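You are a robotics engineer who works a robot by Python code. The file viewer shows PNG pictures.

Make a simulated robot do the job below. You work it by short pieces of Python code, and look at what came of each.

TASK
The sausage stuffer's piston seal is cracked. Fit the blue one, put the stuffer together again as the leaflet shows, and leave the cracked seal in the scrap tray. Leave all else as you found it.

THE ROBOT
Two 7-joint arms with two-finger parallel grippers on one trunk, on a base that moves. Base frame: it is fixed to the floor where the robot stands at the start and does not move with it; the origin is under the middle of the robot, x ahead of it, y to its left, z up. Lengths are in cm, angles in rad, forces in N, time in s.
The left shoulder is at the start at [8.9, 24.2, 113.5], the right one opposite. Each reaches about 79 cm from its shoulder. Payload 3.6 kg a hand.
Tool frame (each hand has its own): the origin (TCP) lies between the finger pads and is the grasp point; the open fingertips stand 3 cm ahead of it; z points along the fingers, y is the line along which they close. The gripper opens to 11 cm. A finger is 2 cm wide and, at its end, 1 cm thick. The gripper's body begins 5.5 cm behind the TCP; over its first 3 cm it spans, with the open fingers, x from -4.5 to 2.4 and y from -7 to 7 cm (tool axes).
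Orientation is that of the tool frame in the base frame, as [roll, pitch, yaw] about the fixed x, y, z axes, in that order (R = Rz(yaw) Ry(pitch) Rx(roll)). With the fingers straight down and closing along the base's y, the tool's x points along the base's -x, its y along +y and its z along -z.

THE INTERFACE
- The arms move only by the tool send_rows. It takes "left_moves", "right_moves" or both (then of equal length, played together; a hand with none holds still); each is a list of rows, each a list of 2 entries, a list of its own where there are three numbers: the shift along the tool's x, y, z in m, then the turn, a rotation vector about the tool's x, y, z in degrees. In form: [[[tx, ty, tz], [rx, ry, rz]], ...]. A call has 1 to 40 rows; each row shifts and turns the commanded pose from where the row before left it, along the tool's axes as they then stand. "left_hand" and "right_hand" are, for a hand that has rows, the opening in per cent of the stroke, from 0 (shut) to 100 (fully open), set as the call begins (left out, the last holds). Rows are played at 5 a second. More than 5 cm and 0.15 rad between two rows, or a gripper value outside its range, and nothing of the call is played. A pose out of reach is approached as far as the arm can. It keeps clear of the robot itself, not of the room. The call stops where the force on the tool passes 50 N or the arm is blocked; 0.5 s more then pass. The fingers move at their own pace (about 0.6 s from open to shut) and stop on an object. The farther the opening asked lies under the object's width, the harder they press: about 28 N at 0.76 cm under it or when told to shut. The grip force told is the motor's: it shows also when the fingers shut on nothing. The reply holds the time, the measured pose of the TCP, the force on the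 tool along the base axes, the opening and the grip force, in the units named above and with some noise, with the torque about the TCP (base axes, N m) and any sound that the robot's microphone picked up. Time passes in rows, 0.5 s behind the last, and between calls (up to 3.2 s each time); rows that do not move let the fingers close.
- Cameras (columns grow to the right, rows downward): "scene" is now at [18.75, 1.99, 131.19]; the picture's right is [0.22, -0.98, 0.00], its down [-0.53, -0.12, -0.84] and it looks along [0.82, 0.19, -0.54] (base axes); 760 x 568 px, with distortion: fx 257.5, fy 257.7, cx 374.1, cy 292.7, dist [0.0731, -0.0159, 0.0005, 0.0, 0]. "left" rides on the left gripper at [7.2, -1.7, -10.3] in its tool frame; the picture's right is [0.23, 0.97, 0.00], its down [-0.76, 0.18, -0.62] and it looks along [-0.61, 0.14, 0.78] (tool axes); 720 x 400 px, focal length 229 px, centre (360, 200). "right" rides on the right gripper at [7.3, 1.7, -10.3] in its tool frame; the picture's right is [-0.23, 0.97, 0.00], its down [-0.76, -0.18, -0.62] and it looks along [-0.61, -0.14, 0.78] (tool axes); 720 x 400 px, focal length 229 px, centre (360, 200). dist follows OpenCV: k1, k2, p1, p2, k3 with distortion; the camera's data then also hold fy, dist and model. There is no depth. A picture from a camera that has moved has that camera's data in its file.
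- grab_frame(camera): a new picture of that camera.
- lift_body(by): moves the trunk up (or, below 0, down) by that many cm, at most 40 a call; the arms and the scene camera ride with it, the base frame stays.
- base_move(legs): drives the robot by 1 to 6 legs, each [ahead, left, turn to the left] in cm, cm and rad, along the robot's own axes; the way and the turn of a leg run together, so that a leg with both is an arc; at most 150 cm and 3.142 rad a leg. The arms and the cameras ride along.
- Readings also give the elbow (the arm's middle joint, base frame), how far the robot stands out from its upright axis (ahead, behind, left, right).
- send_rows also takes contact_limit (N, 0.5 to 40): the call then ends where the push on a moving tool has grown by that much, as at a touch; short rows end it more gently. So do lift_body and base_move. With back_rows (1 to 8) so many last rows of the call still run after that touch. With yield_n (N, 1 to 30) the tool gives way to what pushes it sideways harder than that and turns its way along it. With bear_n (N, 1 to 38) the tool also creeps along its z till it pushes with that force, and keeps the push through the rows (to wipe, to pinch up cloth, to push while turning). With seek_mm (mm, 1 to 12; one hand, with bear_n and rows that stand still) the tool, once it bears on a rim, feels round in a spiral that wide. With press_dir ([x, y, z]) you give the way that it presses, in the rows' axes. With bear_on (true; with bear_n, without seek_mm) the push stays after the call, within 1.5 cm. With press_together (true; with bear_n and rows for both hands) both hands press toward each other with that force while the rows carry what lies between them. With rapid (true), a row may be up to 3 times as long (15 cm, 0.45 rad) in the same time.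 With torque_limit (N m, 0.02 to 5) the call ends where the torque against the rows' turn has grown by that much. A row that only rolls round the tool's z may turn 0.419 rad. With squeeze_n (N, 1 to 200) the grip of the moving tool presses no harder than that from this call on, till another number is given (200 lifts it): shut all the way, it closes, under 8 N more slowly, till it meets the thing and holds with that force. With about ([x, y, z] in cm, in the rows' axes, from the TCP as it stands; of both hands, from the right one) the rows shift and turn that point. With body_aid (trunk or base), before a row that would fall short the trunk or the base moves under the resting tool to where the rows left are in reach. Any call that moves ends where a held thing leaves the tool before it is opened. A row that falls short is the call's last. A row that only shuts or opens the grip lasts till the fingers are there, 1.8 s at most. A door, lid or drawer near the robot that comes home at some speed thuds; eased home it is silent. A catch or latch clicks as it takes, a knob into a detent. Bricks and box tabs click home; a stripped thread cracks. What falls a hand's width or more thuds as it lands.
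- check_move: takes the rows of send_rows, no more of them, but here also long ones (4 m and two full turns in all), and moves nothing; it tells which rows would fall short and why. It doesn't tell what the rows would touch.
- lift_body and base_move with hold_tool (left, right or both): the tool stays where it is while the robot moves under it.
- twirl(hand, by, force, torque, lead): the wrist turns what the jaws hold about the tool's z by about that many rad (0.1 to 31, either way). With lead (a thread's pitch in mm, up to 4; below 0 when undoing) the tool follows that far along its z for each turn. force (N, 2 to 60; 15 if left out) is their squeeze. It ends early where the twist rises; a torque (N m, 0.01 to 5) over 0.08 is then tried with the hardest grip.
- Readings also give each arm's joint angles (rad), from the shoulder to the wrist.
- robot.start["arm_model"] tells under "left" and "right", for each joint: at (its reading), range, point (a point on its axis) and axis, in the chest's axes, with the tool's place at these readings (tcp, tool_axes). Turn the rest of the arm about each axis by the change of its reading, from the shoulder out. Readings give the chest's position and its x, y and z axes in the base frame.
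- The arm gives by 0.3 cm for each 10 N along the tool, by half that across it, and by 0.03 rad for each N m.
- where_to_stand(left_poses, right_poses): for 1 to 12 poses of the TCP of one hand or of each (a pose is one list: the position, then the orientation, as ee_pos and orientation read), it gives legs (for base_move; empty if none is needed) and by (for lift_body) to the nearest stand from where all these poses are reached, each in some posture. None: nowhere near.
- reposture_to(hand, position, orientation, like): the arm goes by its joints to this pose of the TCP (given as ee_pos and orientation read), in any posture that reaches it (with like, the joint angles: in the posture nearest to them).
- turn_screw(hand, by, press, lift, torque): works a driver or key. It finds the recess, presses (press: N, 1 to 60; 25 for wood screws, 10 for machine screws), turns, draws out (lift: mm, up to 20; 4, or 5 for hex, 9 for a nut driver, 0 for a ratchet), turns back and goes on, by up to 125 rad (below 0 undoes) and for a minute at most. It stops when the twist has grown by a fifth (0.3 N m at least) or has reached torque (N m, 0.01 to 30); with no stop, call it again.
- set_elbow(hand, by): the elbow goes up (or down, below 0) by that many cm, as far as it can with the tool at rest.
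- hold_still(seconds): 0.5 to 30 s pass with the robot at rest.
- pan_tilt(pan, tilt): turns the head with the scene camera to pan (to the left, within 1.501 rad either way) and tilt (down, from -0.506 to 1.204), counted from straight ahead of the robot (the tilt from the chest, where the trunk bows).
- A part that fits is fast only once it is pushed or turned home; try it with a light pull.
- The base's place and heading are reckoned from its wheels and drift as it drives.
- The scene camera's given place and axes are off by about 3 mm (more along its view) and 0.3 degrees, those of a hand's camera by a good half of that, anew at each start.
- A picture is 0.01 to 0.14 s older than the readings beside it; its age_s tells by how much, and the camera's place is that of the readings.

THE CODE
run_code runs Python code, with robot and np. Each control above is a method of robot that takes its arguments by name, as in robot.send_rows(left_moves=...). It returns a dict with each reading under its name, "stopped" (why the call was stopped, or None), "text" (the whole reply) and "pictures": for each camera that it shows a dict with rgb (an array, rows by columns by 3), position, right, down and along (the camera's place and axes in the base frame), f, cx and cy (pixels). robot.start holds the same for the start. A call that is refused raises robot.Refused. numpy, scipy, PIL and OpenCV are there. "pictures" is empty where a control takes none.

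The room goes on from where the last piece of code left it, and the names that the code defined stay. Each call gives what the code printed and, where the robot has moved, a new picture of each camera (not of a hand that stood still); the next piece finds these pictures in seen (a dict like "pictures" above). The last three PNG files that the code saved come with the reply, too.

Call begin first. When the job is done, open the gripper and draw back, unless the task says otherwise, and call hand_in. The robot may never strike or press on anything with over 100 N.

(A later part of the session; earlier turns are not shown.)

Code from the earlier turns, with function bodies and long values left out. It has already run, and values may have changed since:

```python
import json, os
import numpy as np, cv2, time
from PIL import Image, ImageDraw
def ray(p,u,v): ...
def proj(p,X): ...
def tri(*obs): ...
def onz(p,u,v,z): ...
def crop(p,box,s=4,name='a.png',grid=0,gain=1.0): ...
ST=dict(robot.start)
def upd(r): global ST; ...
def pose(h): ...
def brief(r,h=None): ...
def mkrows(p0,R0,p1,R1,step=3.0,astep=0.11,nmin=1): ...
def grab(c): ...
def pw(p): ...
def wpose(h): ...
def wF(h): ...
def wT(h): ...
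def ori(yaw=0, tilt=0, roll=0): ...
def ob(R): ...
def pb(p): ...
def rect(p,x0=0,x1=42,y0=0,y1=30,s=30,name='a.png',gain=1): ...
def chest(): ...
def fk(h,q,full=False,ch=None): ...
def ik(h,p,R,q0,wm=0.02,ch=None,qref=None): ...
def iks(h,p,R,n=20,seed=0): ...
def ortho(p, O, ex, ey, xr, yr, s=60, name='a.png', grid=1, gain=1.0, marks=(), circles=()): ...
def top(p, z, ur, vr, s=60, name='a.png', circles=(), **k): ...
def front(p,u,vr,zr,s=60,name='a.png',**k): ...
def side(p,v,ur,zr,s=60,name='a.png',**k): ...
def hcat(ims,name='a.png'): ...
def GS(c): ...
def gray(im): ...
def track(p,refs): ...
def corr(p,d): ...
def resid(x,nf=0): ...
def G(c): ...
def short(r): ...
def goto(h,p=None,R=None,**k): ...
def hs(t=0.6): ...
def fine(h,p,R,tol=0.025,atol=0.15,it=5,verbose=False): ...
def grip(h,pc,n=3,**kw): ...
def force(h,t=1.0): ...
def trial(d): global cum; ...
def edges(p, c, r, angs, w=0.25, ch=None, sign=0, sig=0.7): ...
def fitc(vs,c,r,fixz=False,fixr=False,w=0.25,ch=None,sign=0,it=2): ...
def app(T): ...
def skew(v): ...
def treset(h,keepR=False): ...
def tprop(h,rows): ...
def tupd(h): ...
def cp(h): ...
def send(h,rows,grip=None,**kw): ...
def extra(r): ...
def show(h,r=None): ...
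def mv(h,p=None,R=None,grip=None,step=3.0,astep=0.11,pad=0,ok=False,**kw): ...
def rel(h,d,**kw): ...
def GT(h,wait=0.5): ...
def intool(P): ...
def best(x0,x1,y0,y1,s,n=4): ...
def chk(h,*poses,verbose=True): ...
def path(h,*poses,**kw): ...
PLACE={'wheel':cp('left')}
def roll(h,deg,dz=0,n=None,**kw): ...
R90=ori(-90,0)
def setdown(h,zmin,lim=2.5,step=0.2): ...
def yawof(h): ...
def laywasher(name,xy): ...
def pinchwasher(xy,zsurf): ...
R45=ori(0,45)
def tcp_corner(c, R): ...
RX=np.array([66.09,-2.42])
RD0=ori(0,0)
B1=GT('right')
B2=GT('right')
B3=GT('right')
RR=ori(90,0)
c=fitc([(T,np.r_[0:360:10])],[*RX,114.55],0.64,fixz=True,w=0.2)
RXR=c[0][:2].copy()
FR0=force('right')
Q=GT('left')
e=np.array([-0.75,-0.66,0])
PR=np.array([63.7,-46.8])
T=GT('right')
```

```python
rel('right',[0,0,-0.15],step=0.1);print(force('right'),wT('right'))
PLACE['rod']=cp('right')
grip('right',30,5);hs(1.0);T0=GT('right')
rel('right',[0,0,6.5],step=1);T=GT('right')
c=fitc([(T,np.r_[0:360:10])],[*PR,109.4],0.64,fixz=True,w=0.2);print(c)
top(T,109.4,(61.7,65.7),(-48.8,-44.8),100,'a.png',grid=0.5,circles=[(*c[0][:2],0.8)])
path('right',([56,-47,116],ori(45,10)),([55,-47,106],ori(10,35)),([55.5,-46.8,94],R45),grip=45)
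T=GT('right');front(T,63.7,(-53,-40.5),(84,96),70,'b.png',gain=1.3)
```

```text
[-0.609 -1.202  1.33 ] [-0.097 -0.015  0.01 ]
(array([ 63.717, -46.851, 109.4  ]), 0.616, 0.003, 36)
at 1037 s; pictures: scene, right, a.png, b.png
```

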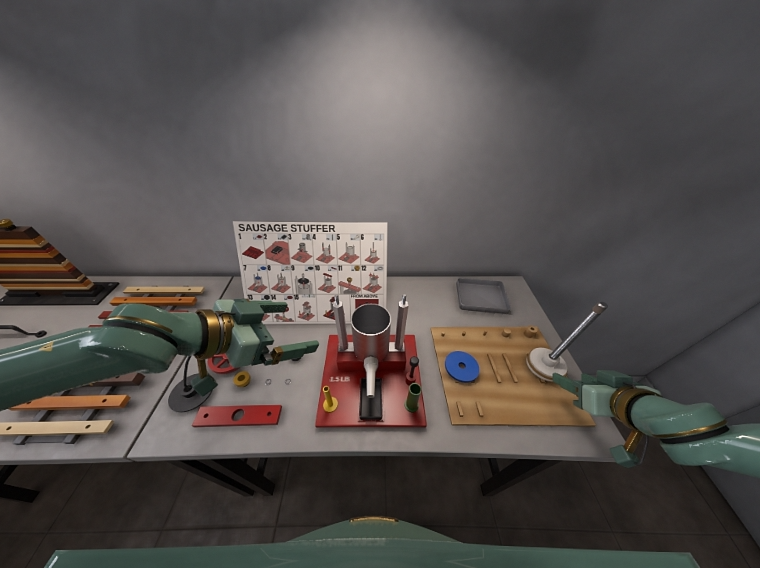

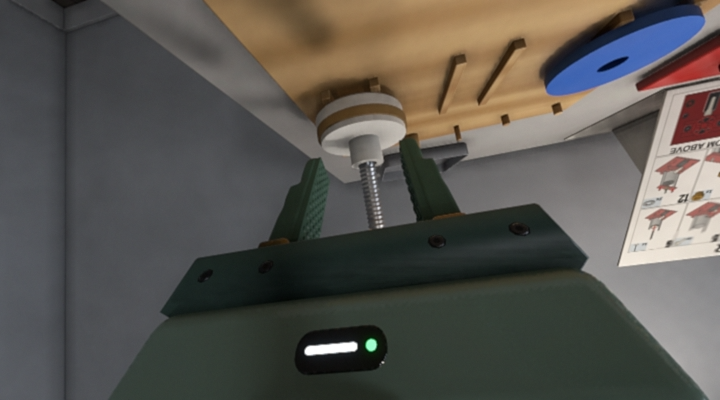

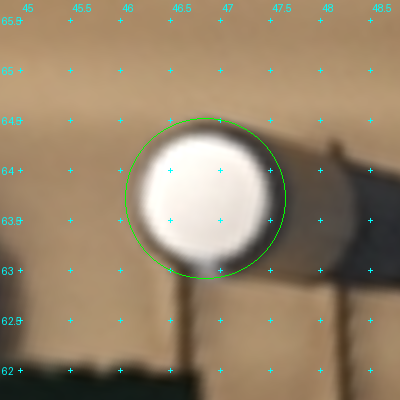

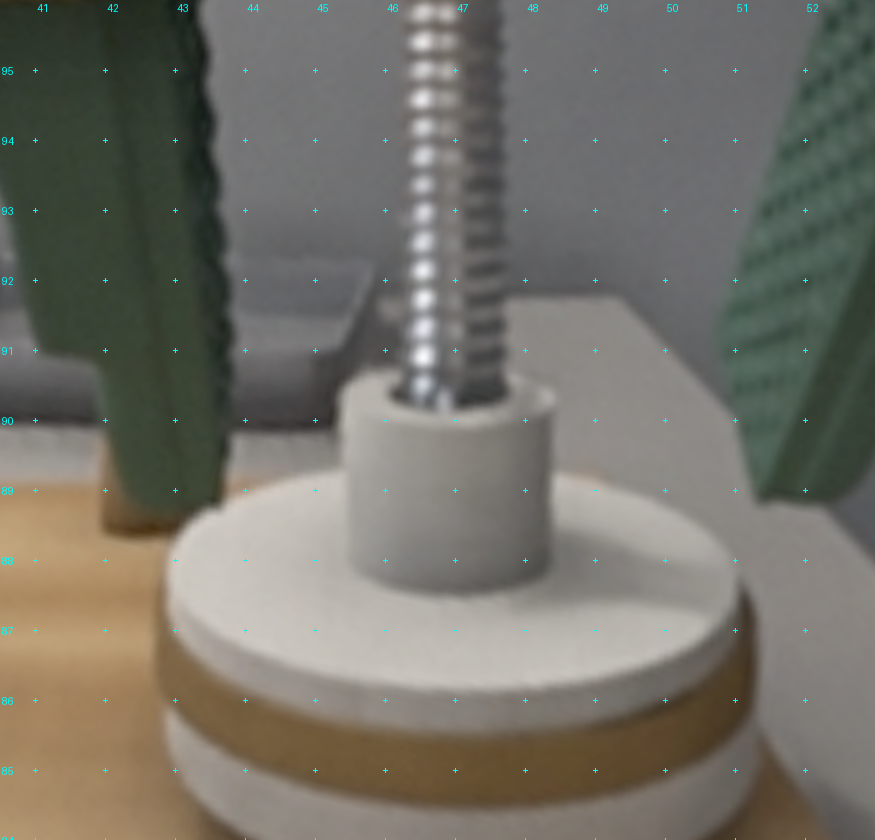

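```python
PR=np.array([63.72,-46.88])
pg=tcp_corner([*PR,88.4],R45)
mv('right',pg+[-4,0,0.8],R45,step=1,contact_limit=4);mv('right',pg+[0,0,0.6],R45,step=0.6,contact_limit=3);mv('right',pg,R45,step=0.2,contact_limit=3)
FR0=force('right');Q0=GT('right',0)
grip('right',0,8,squeeze_n=15);show('right');print(force('right')-FR0)
PLGRASP=cp('right');PL0=GT('right',0)
chk('right',(pg+[0,0,24],R45))
ims=[]
for dz in(2,10,9.4,2.6):
    r=rel('right',[0,0,dz],step=0.4,contact_limit=3);print(force('right',0.6)-FR0,ST['right_gripper_width'])
    T=GT('right',0);z=cp('right')[0][2];ims.append(front(T,63.72,(-52,-42),(z-9,z+3),33,None,gain=1.3))
hcat(ims)
```

```text
[right] t=1045.7 stop=None cmd=[ 62.356 -46.906  91.249] read=[ 62.447 -46.867  91.3  ] z=[ 0.706  0.003 -0.708] y=[-0.001  1.     0.004] F=[-0.4  0.2  0.2] T=[ 0.02 -0.01 -0.03] w=2.94 g=13.0 q=[ 1.04  1.29 -1.83  1.73  0.04 -0.51  1.86]
[-0.255  0.091  1.43 ]
5 every row is in reach
[-0.163 -0.329 -0.2  ] 2.94
[-0.265 -0.135 -0.19 ] 2.94
[ 0.424 -0.23  -0.12 ] 2.94
[ 0.18  -0.329 -0.21 ] 2.94
at 1063 s; pictures: scene, right, a.png
```

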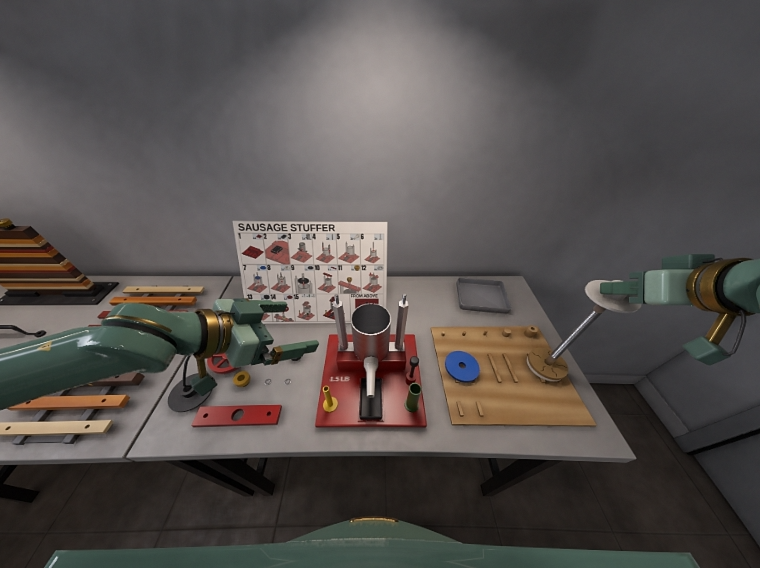

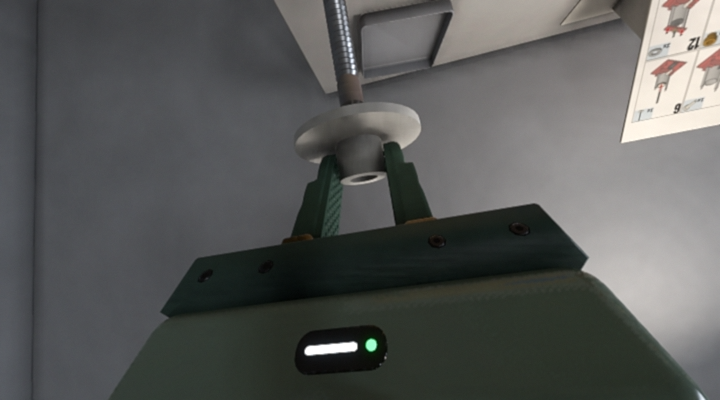

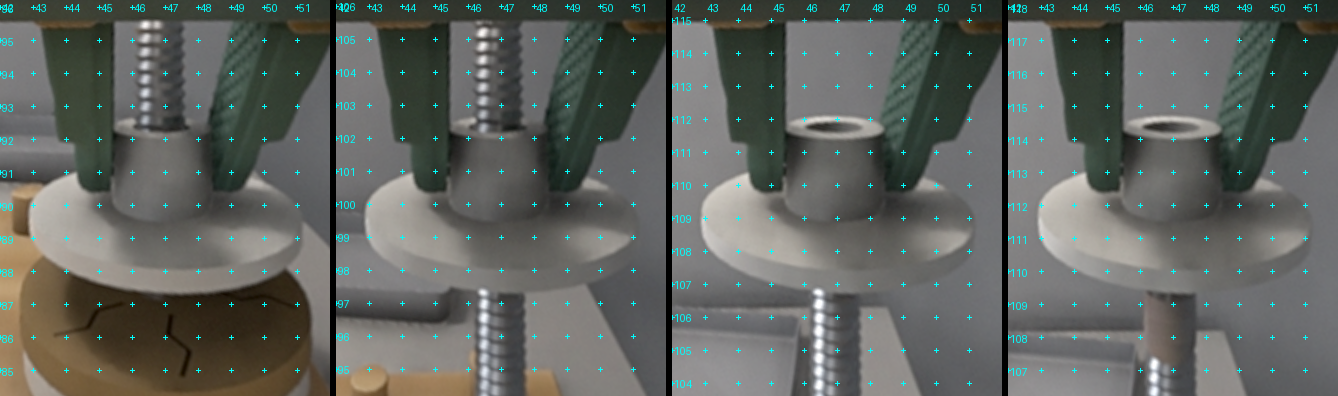

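```python
PLUP=cp('right');PL1=T
pl=tcp_corner([54.8,-34.2,85.7],R45)
path('right',([62.3,-34.2,115.2],R45),([60,-34.2,102],R45),(pl+[0,0,6],R45),(pl+[0,0,1.5],R45),step=2)
setdown('right',87.8,lim=2.5,step=0.15);PLACE['plate']=cp('right');PL2=GT('right')
grip('right',45,5);rel('right',[-0.5,0,4.5],step=1)
path('right',([54,-46.88,94],R45),([57,-46.88,92],R45),grip=92)
T=GT('right')
hcat([front(T,63.72,(-54,-40),(84,92),50,None,gain=1.3),top(T,87.6,(58,70),(-53,-41),50,None,circles=[(*PR,4.3)])])
```

```text
[right] t=1071.9 stop=stopped in row 13 (right hand): the force on the tool changed by as much as was asked; the commanded pose now lies on the row's line, as far along as the tool got cmd=[ 53.528 -34.257  88.43 ] read=[ 53.528 -34.257  88.43 ] z=[ 0.705 -0.    -0.709] y=[0.001 1.    0.001] F=[ 0.3 -0.4  0.5] T=[ 0.01 -0.02 -0.02] w=2.94 g=13.0 q=[ 0.83  1.17 -1.84  2.08 -0.02 -1.11  2.17]
    stopped in row 13 (right hand) : the force on the tool changed by as much as was asked; the commanded pose now lies on the row's line, as far along as the tool got
at 1078 s; pictures: scene, right, a.png
```

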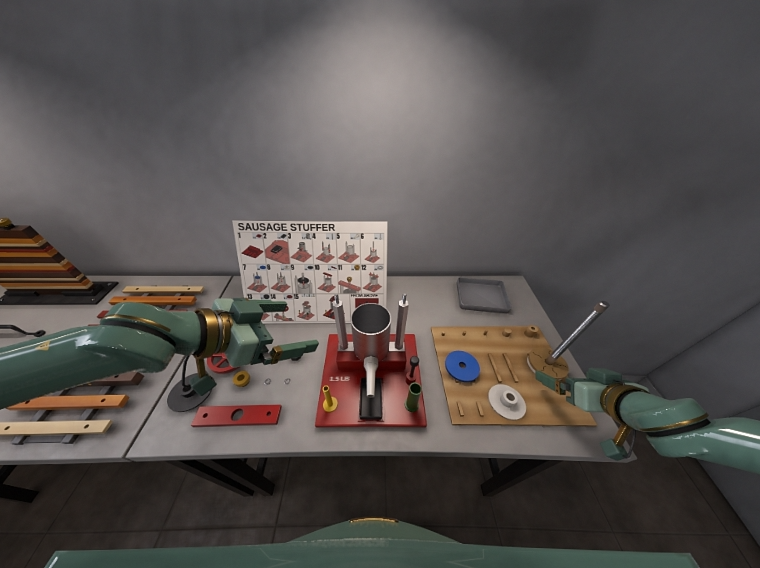

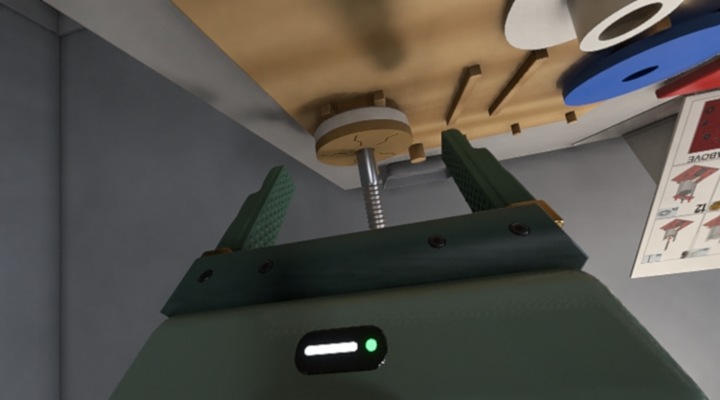

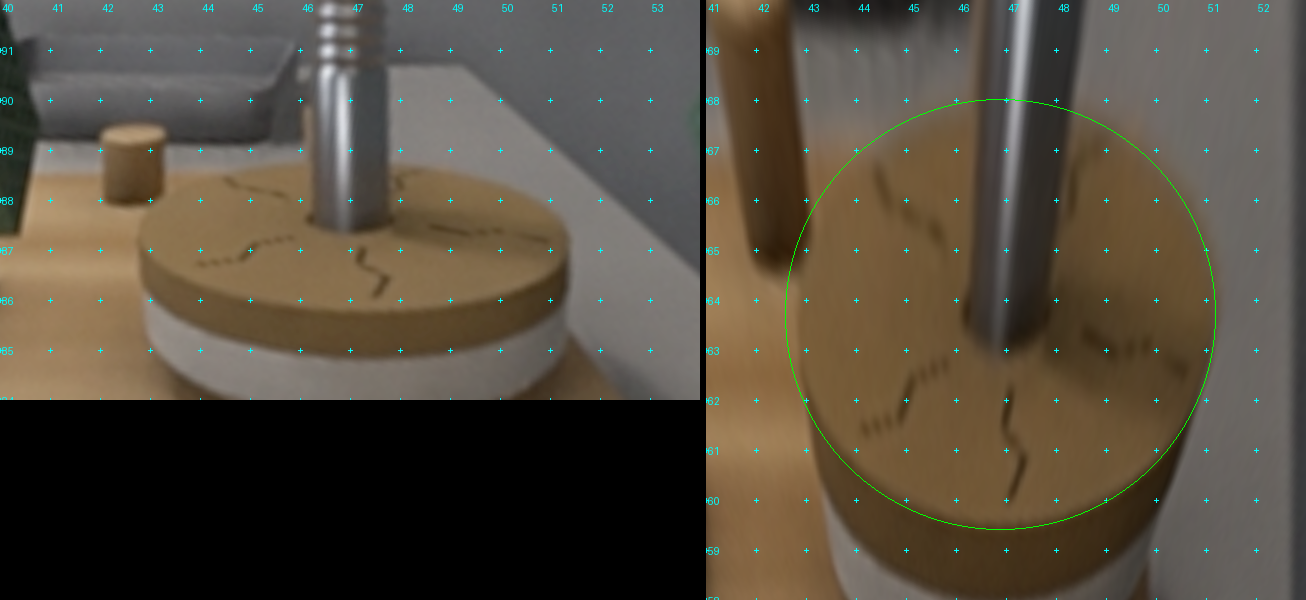

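```python
pg=tcp_corner([63.78,-46.98,86.92],R45)
mv('right',pg+[0,0,1.5],R45,step=0.6,contact_limit=3,grip=88);mv('right',pg,R45,step=0.2,contact_limit=3)
FR0=force('right');Q0=GT('right',0)
grip('right',60,8,squeeze_n=15);show('right');print(force('right')-FR0)
SGRASP=cp('right');Q1=GT('right',0)
r=rel('right',[0,0,0.8],step=0.15,contact_limit=3,ok=True);show('right',r);print(force('right',0.6)-FR0)
Q2=GT('right',0)
ims=[front(q,63.75,(-54,-40),(84,91),60,None,gain=1.3) for q in(Q0,Q1,Q2)]
o=Image.new('RGB',(840,1260))
for i,im in enumerate(ims):o.paste(im,(0,420*i))
o.save('a.png')
```

```text
[right] t=1085.8 stop=None cmd=[ 62.434 -46.959  89.746] read=[ 62.543 -46.934  89.74 ] z=[ 0.704 -0.002 -0.71 ] y=[0.003 1.    0.001] F=[-0.2  0.4  1.1] T=[ 0.   -0.03 -0.02] w=8.41 g=13.2 q=[ 0.98  1.27 -1.77  1.71  0.01 -0.5   1.86]
[-0.454 -0.56   1.46 ]
[right] t=1088.3 stop=None cmd=[ 62.434 -46.952  90.54 ] read=[ 62.434 -46.915  90.51 ] z=[ 0.704 -0.002 -0.71 ] y=[0.003 1.    0.001] F=[ 0.3 -0.1 -1.2] T=[ 0.04 -0.02 -0.01] w=8.41 g=13.5 q=[ 1.01  1.29 -1.78  1.73  0.05 -0.51  1.83]
[-0.344 -0.31  -0.06 ]
at 1089 s; pictures: scene, right, a.png
```

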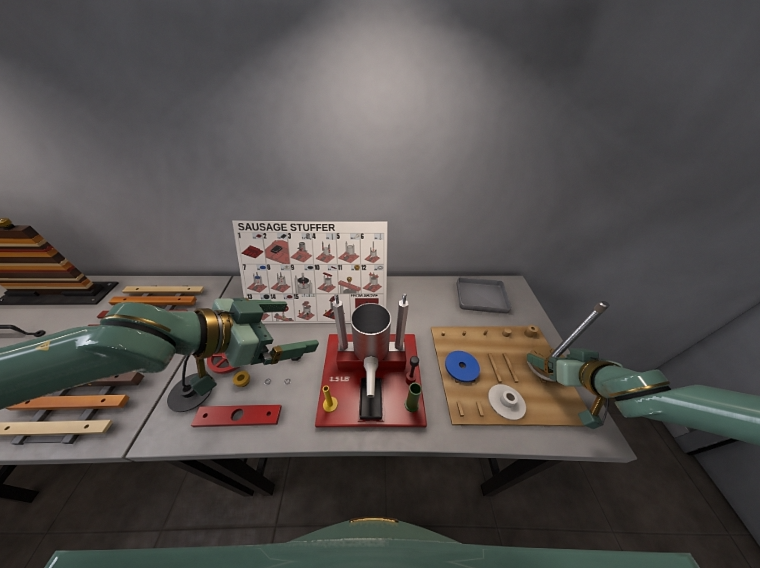

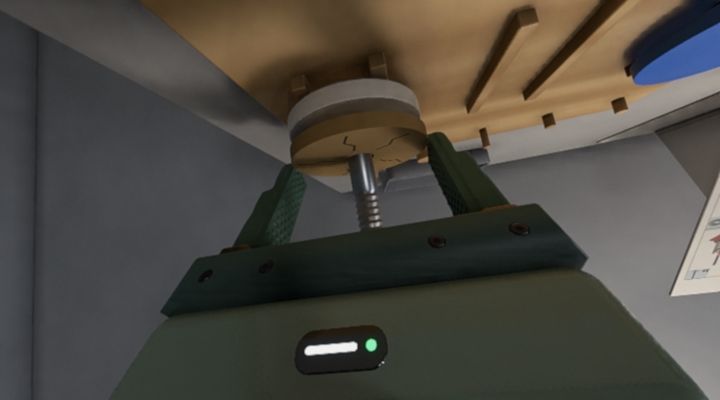

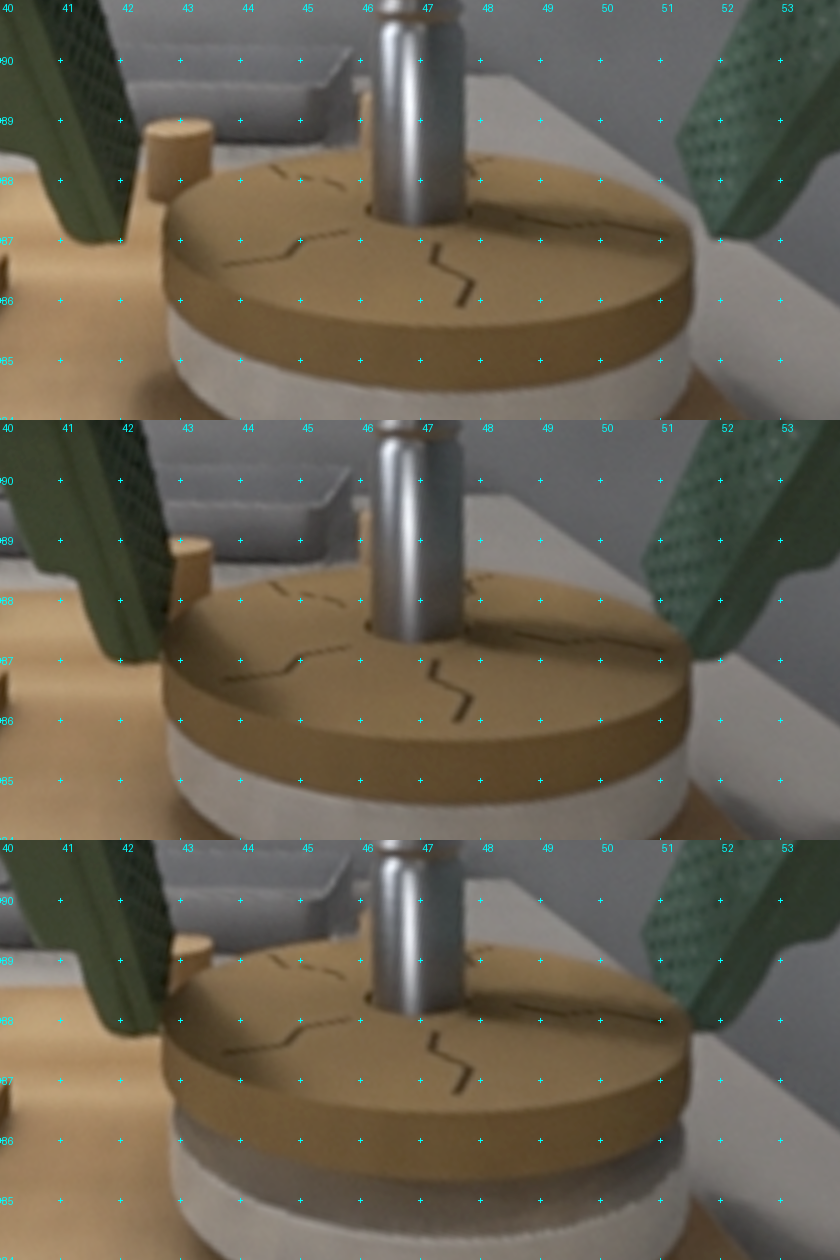

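```python
ims=[]
for dz in(10,11.5,3):
    r=rel('right',[0,0,dz],step=0.4,contact_limit=3);print(force('right',0.6)-FR0,ST['right_gripper_width'])
    T=GT('right',0);z=cp('right')[0][2];ims.append(front(T,63.72,(-53,-41),(z-9,z+3),33,None,gain=1.3))
hcat(ims);SUP=cp('right');S1=T
assert ST['right_gripper_width']>8.2
pl=tcp_corner([54.8,-45.5,85.0],R45)
path('right',([53.5,-46.5,115],R45),(pl+[0,0,8],R45),(pl+[0,0,1.2],R45),step=1.5)
setdown('right',87.2,lim=2.5,step=0.15);PLACE['old']=cp('right');S2=GT('right')
grip('right',88,5);rel('right',[0,0,5],step=1)
```

```text
[-0.213 -0.097 -0.11 ] 8.41
[-0.302 -0.156 -0.24 ] 8.41
[ 0.038 -0.239 -0.28 ] 8.41
[right] t=1112.8 stop=stopped in row 10 (right hand): the force on the tool changed by as much as was asked; the commanded pose now lies on the row's line, as far along as the tool got cmd=[ 53.41  -45.452  87.87 ] read=[ 53.41  -45.452  87.87 ] z=[ 0.705 -0.001 -0.709] y=[0.002 1.    0.001] F=[-0.2 -0.   0.8] T=[ 0.04 -0.07 -0.02] w=8.41 g=14.0 q=[ 1.08  1.35 -2.13  1.91 -0.35 -0.72  2.33]
    stopped in row 10 (right hand) : the force on the tool changed by as much as was asked; the commanded pose now lies on the row's line, as far along as the tool got
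at 1116 s; pictures: scene, right, a.png
```

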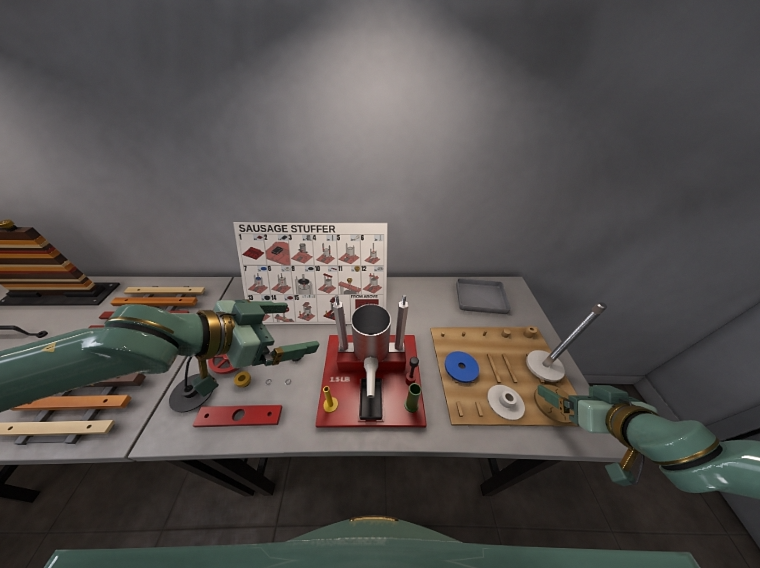

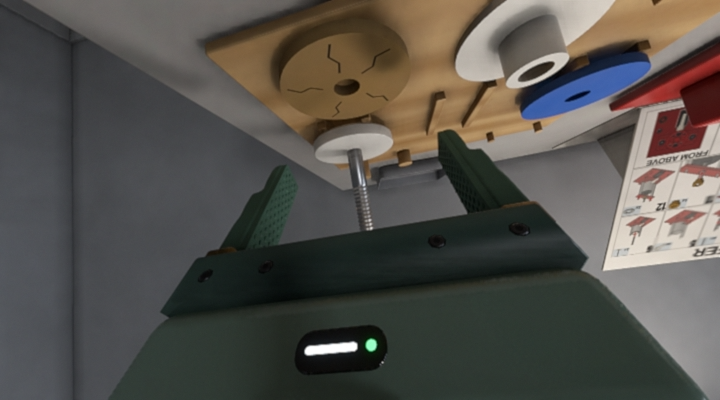

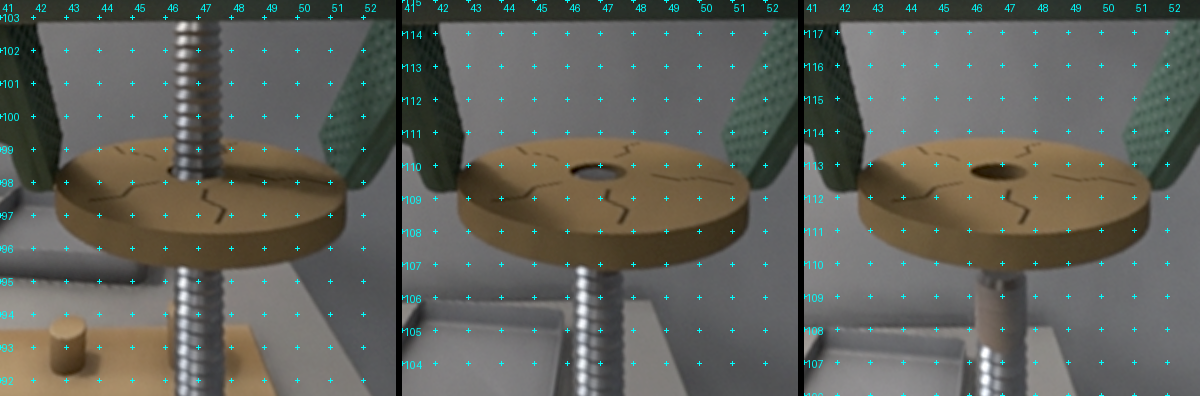

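```python
path('right',([56,-40,97],R45),([58,-25.9,94],R45),([60,-25.9,91.5],R45),grip=88)
T1=GT('right')
mv('right',tcp_corner([63.42,-25.9,86.9],R45),R45,step=0.6,contact_limit=3);T2=GT('right')
for vs in ([(T2,np.r_[110:250:5])],[(T1,np.r_[110:250:5])]):
    print(fitc(vs,[63.42,-25.9,86.1],4.3,fixr=True,fixz=True,w=0.8,ch=(0,0,1),sign=-1,it=3))
hcat([front(T2,63.42,(-32,-20),(83,89),55,None,gain=1.3),top(T2,86.1,(57.5,69.5),(-32,-20),55,None,circles=[(63.42,-25.9,4.3),(63.42,-25.9,0.88)])])
hcat([top(intool(S1),1.0,(-6,6),(-6,6),10,None)],'b.png');os.remove('b.png')
```

```text
(array([ 63.9  , -25.867,  86.1  ]), 4.3, 0.019, 28)
(array([ 63.684, -25.872,  86.1  ]), 4.3, 0.01, 28)
at 1122 s; pictures: scene, right, a.png
```

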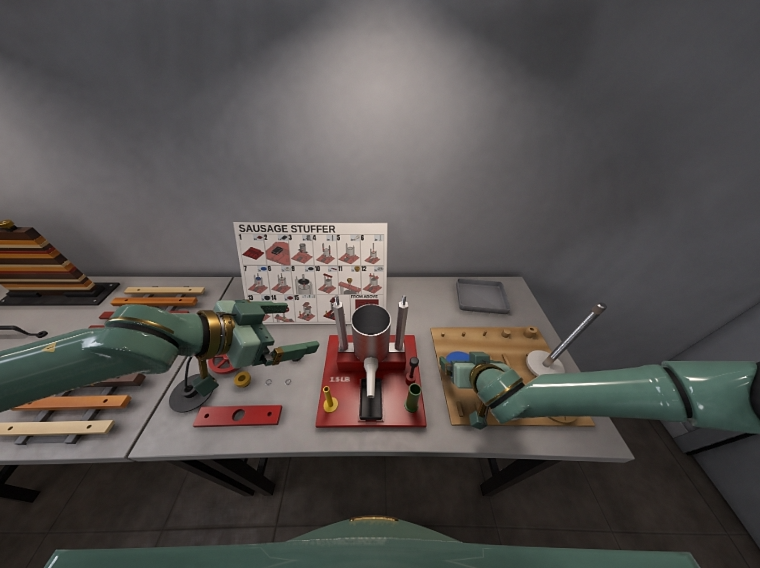

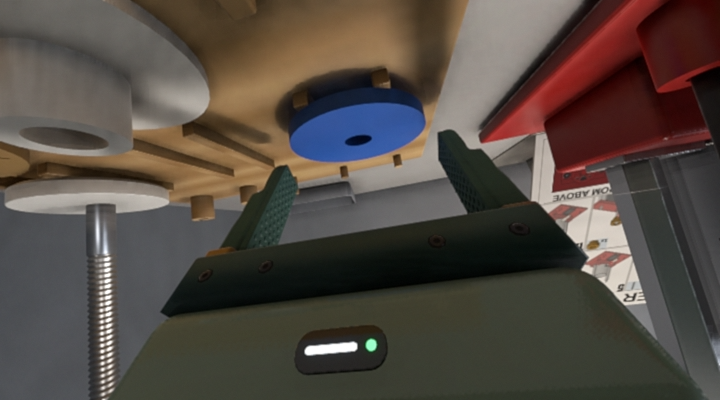

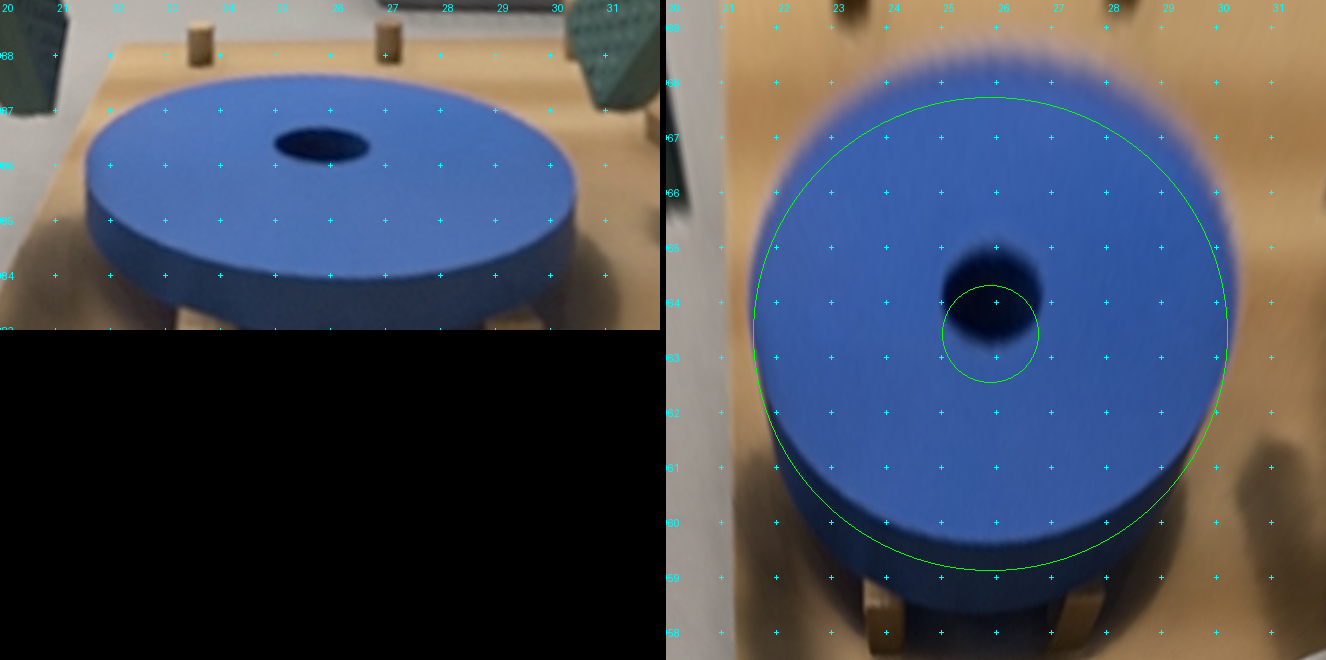

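```python
pg=tcp_corner([63.52,-25.87,85.58],R45)
mv('right',pg,R45,step=0.25,contact_limit=3)
FR0=force('right')
grip('right',60,8,squeeze_n=15);show('right');print(force('right')-FR0)
rel('right',[0,0,1.5],step=0.2);N1=GT('right')
def heldview(P,h,R,z,s=60,half=5,name=None,circles=(),gain=1.3):
    # picture of a held thing, in level axes round the fingers' corner point (tool nominal orientation R)
    q=intool(P);O=np.array([1.,0,3])
    for k in('right','down','along'): q[k]=R@q[k]
    q['position']=R@(q['position']-O)
    return q
qa,qb=heldview(S1,'right',R45,0),heldview(N1,'right',R45,0)
ims=[front(q,0,(-5.5,5.5),(-3.5,3),70,None,gain=1.3,grid=0.5) for q in(qa,qb)]
hcat(ims)
```

```text
[right] t=1126.9 stop=None cmd=[ 62.112 -25.86   88.353] read=[ 62.086 -25.826  88.26 ] z=[ 0.71  -0.003 -0.704] y=[ 0.003  1.    -0.001] F=[1.7 0.1 1.3] T=[-0.1  -0.09  0.06] w=8.42 g=13.6 q=[ 1.12  0.8  -2.01  1.87  0.27 -1.22  2.24]
[ 1.355 -0.163  2.15 ]
at 1130 s; pictures: scene, right, a.png
```

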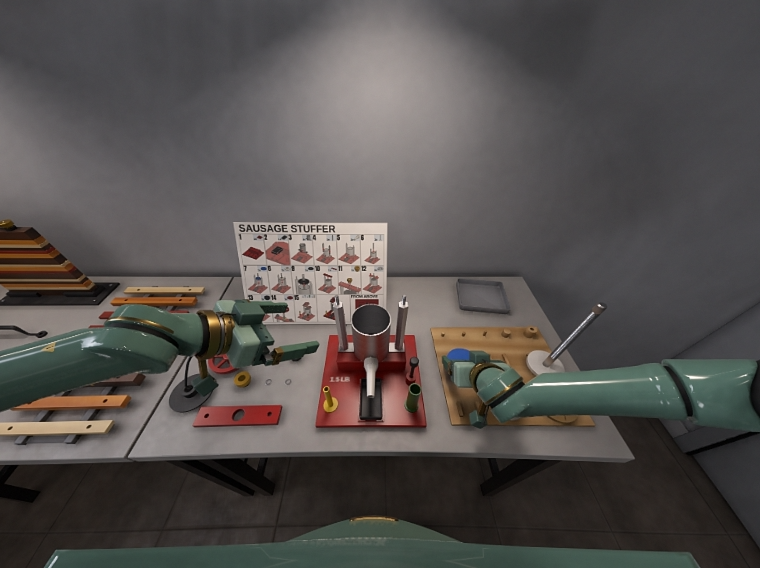

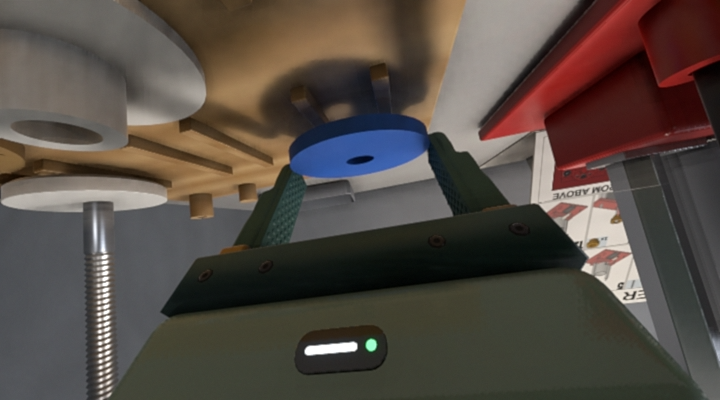

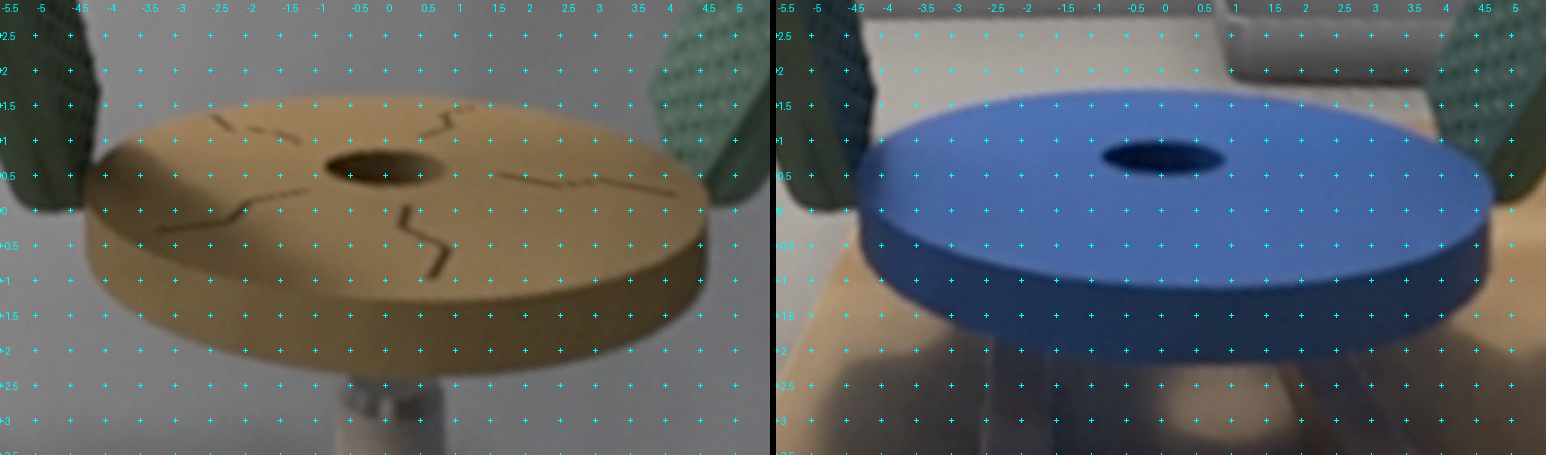

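```python
print(SUP[0],SGRASP[0])
pu=np.array([62.42,-46.93,114.5])
path('right',([62.2,-26,96],R45),([62.3,-34,106],R45),([62.4,-35,115],R45),(pu,R45),step=1.5)
N2=GT('right')
path('left',([58,10,120],ori(-60,55)),([62,-8,122],ori(-80,62)))
Q=GT('left')
hcat([front(N2,63.72,(-53,-41),(104,114),55,None,gain=1.3,grid=0.5),side(Q,-46.9,(57,70),(104,114),55,None,gain=1.3,grid=0.5)])
```

```text
[ 62.385 -46.911 114.992] [ 62.434 -46.959  89.746]
at 1143 s; pictures: scene, right, left, a.png
```

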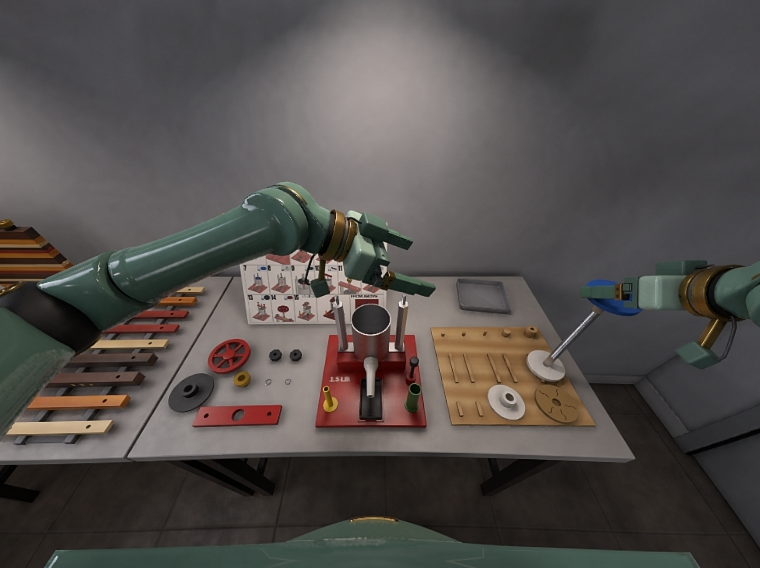

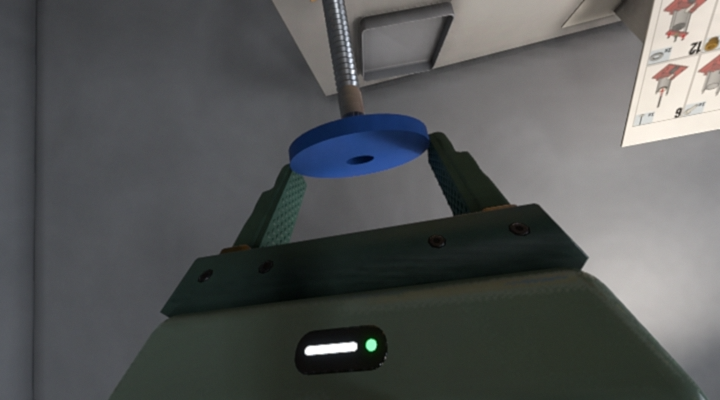

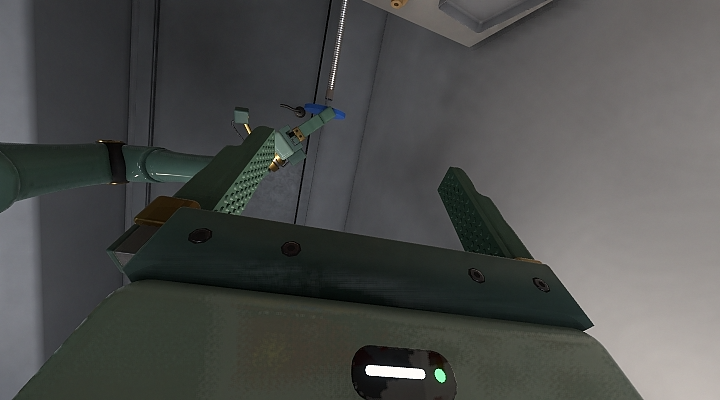

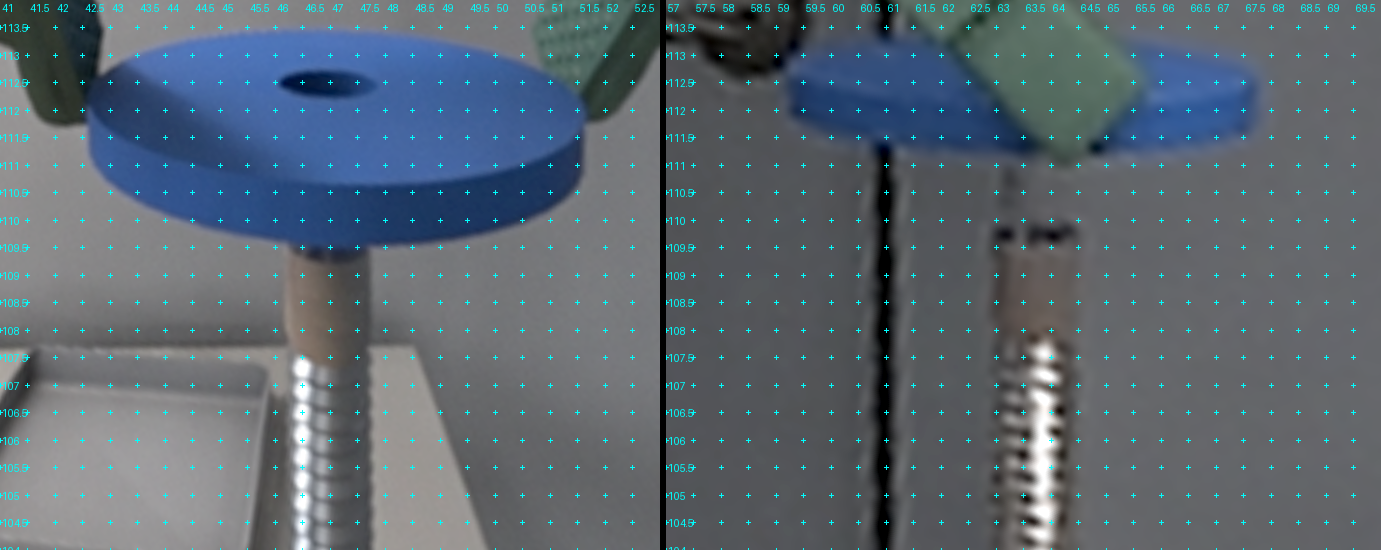

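```python
rel('right',[0.27,0,-1.2],step=0.4,contact_limit=2.5)
Q=GT('left');N2=GT('right',0)
im0=side(Q,-46.9,(57,70),(104,114),45,None,gain=1.3,grid=0.5)
FR0=force('right')
r=rel('right',[0,0,-2.6],step=0.12,contact_limit=2.0,ok=True);show('right',r);print(force('right')-FR0)
N3=GT('right',0)
hcat([im0,front(N3,63.72,(-53,-41),(104,114),55,None,gain=1.3,grid=0.5)])
```

```text
[right] t=1150.4 stop=None cmd=[ 62.624 -46.938 110.765] read=[ 62.597 -46.928 110.81 ] z=[ 0.708 -0.001 -0.707] y=[0.004 1.    0.002] F=[ 0.5 -1.3  0.2] T=[ 0.   -0.02  0.01] w=8.42 g=13.9 q=[ 1.63  1.61 -1.84  2.12  1.08 -0.83  1.06]
[-0.019 -0.109 -0.21 ]
at 1151 s; pictures: scene, right, a.png
```

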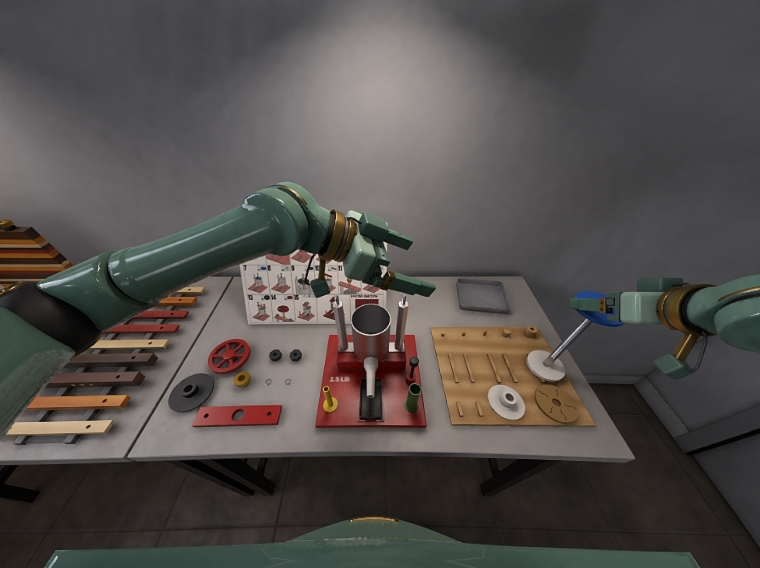

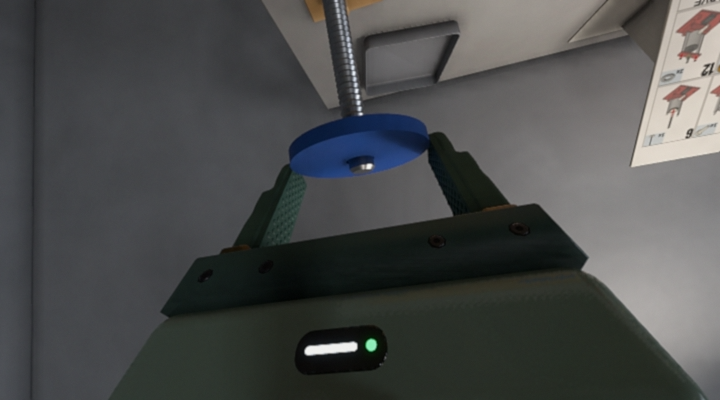

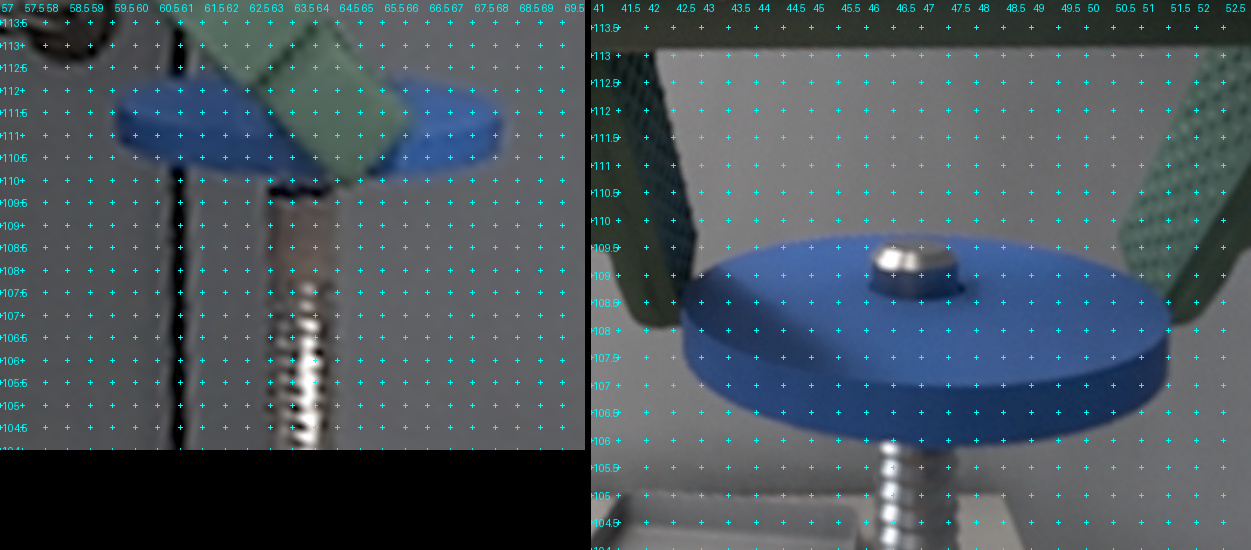

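```python
r=mv('right',[62.55,-46.93,100],R45,step=0.4,contact_limit=2.5,ok=True);show('right',r)
assert not r['stopped']
r=mv('right',[62.55,-46.93,90.6],R45,step=0.4,contact_limit=2.5,ok=True);show('right',r)
assert not r['stopped']
N4=GT('right')
setdown('right',89.0,lim=2.5,step=0.1);print(force('right')-FR0)
N5=GT('right',0)
hcat([front(q,63.75,(-53,-41),(84,91),55,None,gain=1.3) for q in(N4,N5)])
```

```text
[right] t=1157.1 stop=None cmd=[ 62.571 -46.907 100.06 ] read=[ 62.63  -46.844 100.24 ] z=[ 0.708  0.001 -0.707] y=[0.001 1.    0.003] F=[ 0.7 -0.4 -0.2] T=[-0.01 -0.01 -0.02] w=8.42 g=13.8 q=[ 1.41  1.45 -1.99  1.95  0.47 -0.59  1.49]
[right] t=1162.3 stop=None cmd=[ 62.566 -46.93   90.603] read=[ 62.606 -46.931  90.61 ] z=[ 0.708  0.002 -0.707] y=[0.    1.    0.003] F=[ 0.2 -0.4 -0.4] T=[ 0.03 -0.02  0.01] w=8.42 g=13.4 q=[ 1.13  1.26 -1.96  1.71 -0.05 -0.51  1.98]
[right] t=1166.0 stop=stopped in row 13 (right hand): the force on the tool changed by as much as was asked; the commanded pose now lies on the row's line, as far along as the tool got cmd=[ 62.456 -47.025  89.61 ] read=[ 62.456 -47.025  89.61 ] z=[ 0.707  0.    -0.707] y=[0.002 1.    0.003] F=[ 0.2 -0.4 -0.1] T=[ 0.01  0.02 -0.05] w=8.42 g=13.9 q=[ 1.09  1.24 -1.93  1.67 -0.09 -0.5   2.01]
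    stopped in row 13 (right hand) : the force on the tool changed by as much as was asked; the commanded pose now lies on the row's line, as far along as the tool got
[0.009 0.184 0.04 ]
at 1167 s; pictures: scene, right, a.png
```

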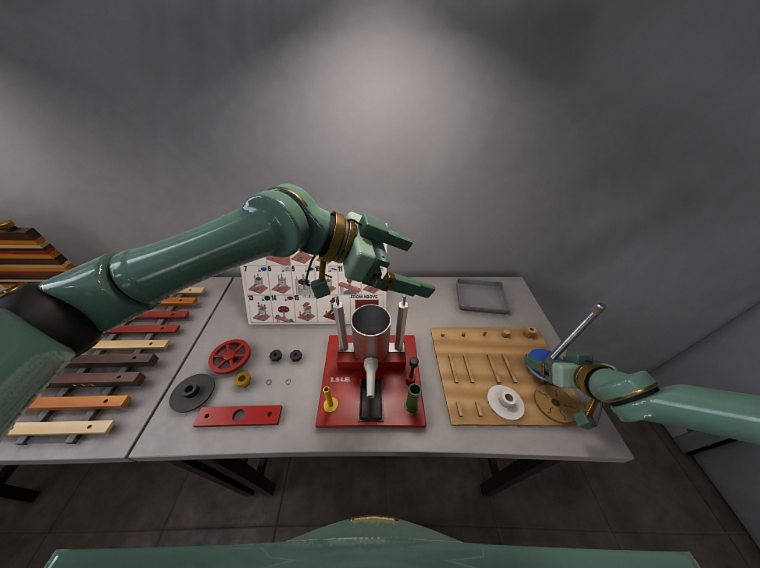

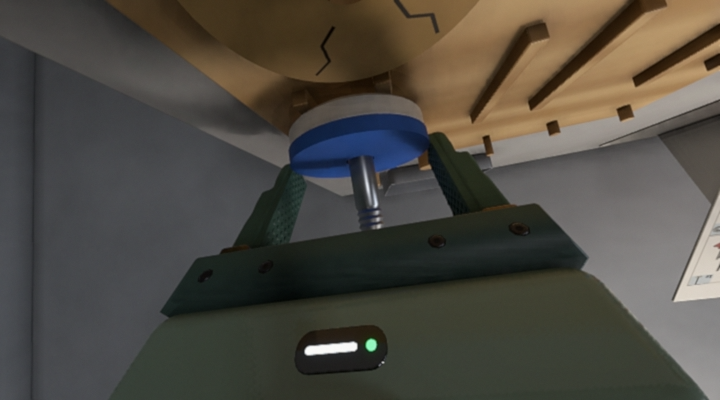

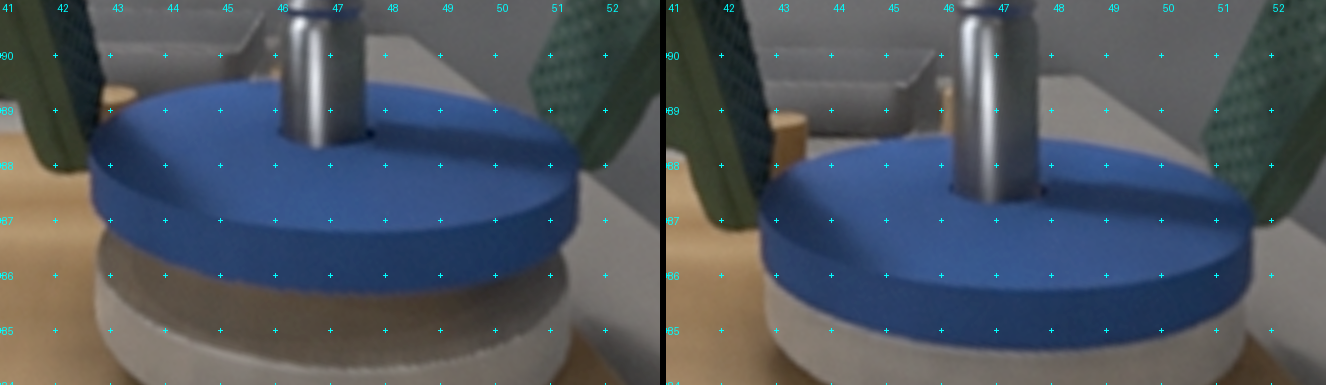

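```python
grip('right',88,5);rel('right',[0,0,1.2],step=0.4);N6=GT('right')
path('right',([55,-46.9,94],R45),([52.5,-34.25,93.5],R45),step=1.5)
pp=PLACE['plate'][0].copy();pp[:2]=[53.45,-34.22]
mv('right',pp+[0,0,1.2],R45,grip=42,step=0.8,contact_limit=3);mv('right',pp+[0,0,0.05],R45,step=0.25,contact_limit=3)
FR0=force('right');grip('right',0,8,squeeze_n=15);show('right');print(force('right')-FR0)
rel('right',[0,0,2],step=0.4);PL3=GT('right')
qa,qb=heldview(PL1,'right',R45,0),heldview(PL3,'right',R45,0)
hcat([front(q,0,(-5.,5.),(-3.5,3),70,None,gain=1.2,grid=0.5) for q in(qa,qb)])
print(PLUP[0],PLGRASP[0])
```

```text
[right] t=1180.8 stop=None cmd=[ 53.475 -34.218  88.471] read=[ 53.559 -34.182  88.54 ] z=[ 0.706  0.001 -0.708] y=[-0.004  1.    -0.003] F=[-0.1  1.2 -0.2] T=[-0.01 -0.03  0.  ] w=2.93 g=13.2 q=[ 0.94  1.14 -1.97  2.06 -0.03 -1.12  2.23]
[ 0.051 -0.232  0.26 ]
[ 62.342 -46.966 115.228] [ 62.356 -46.906  91.249]
at 1184 s; pictures: scene, right, a.png
```

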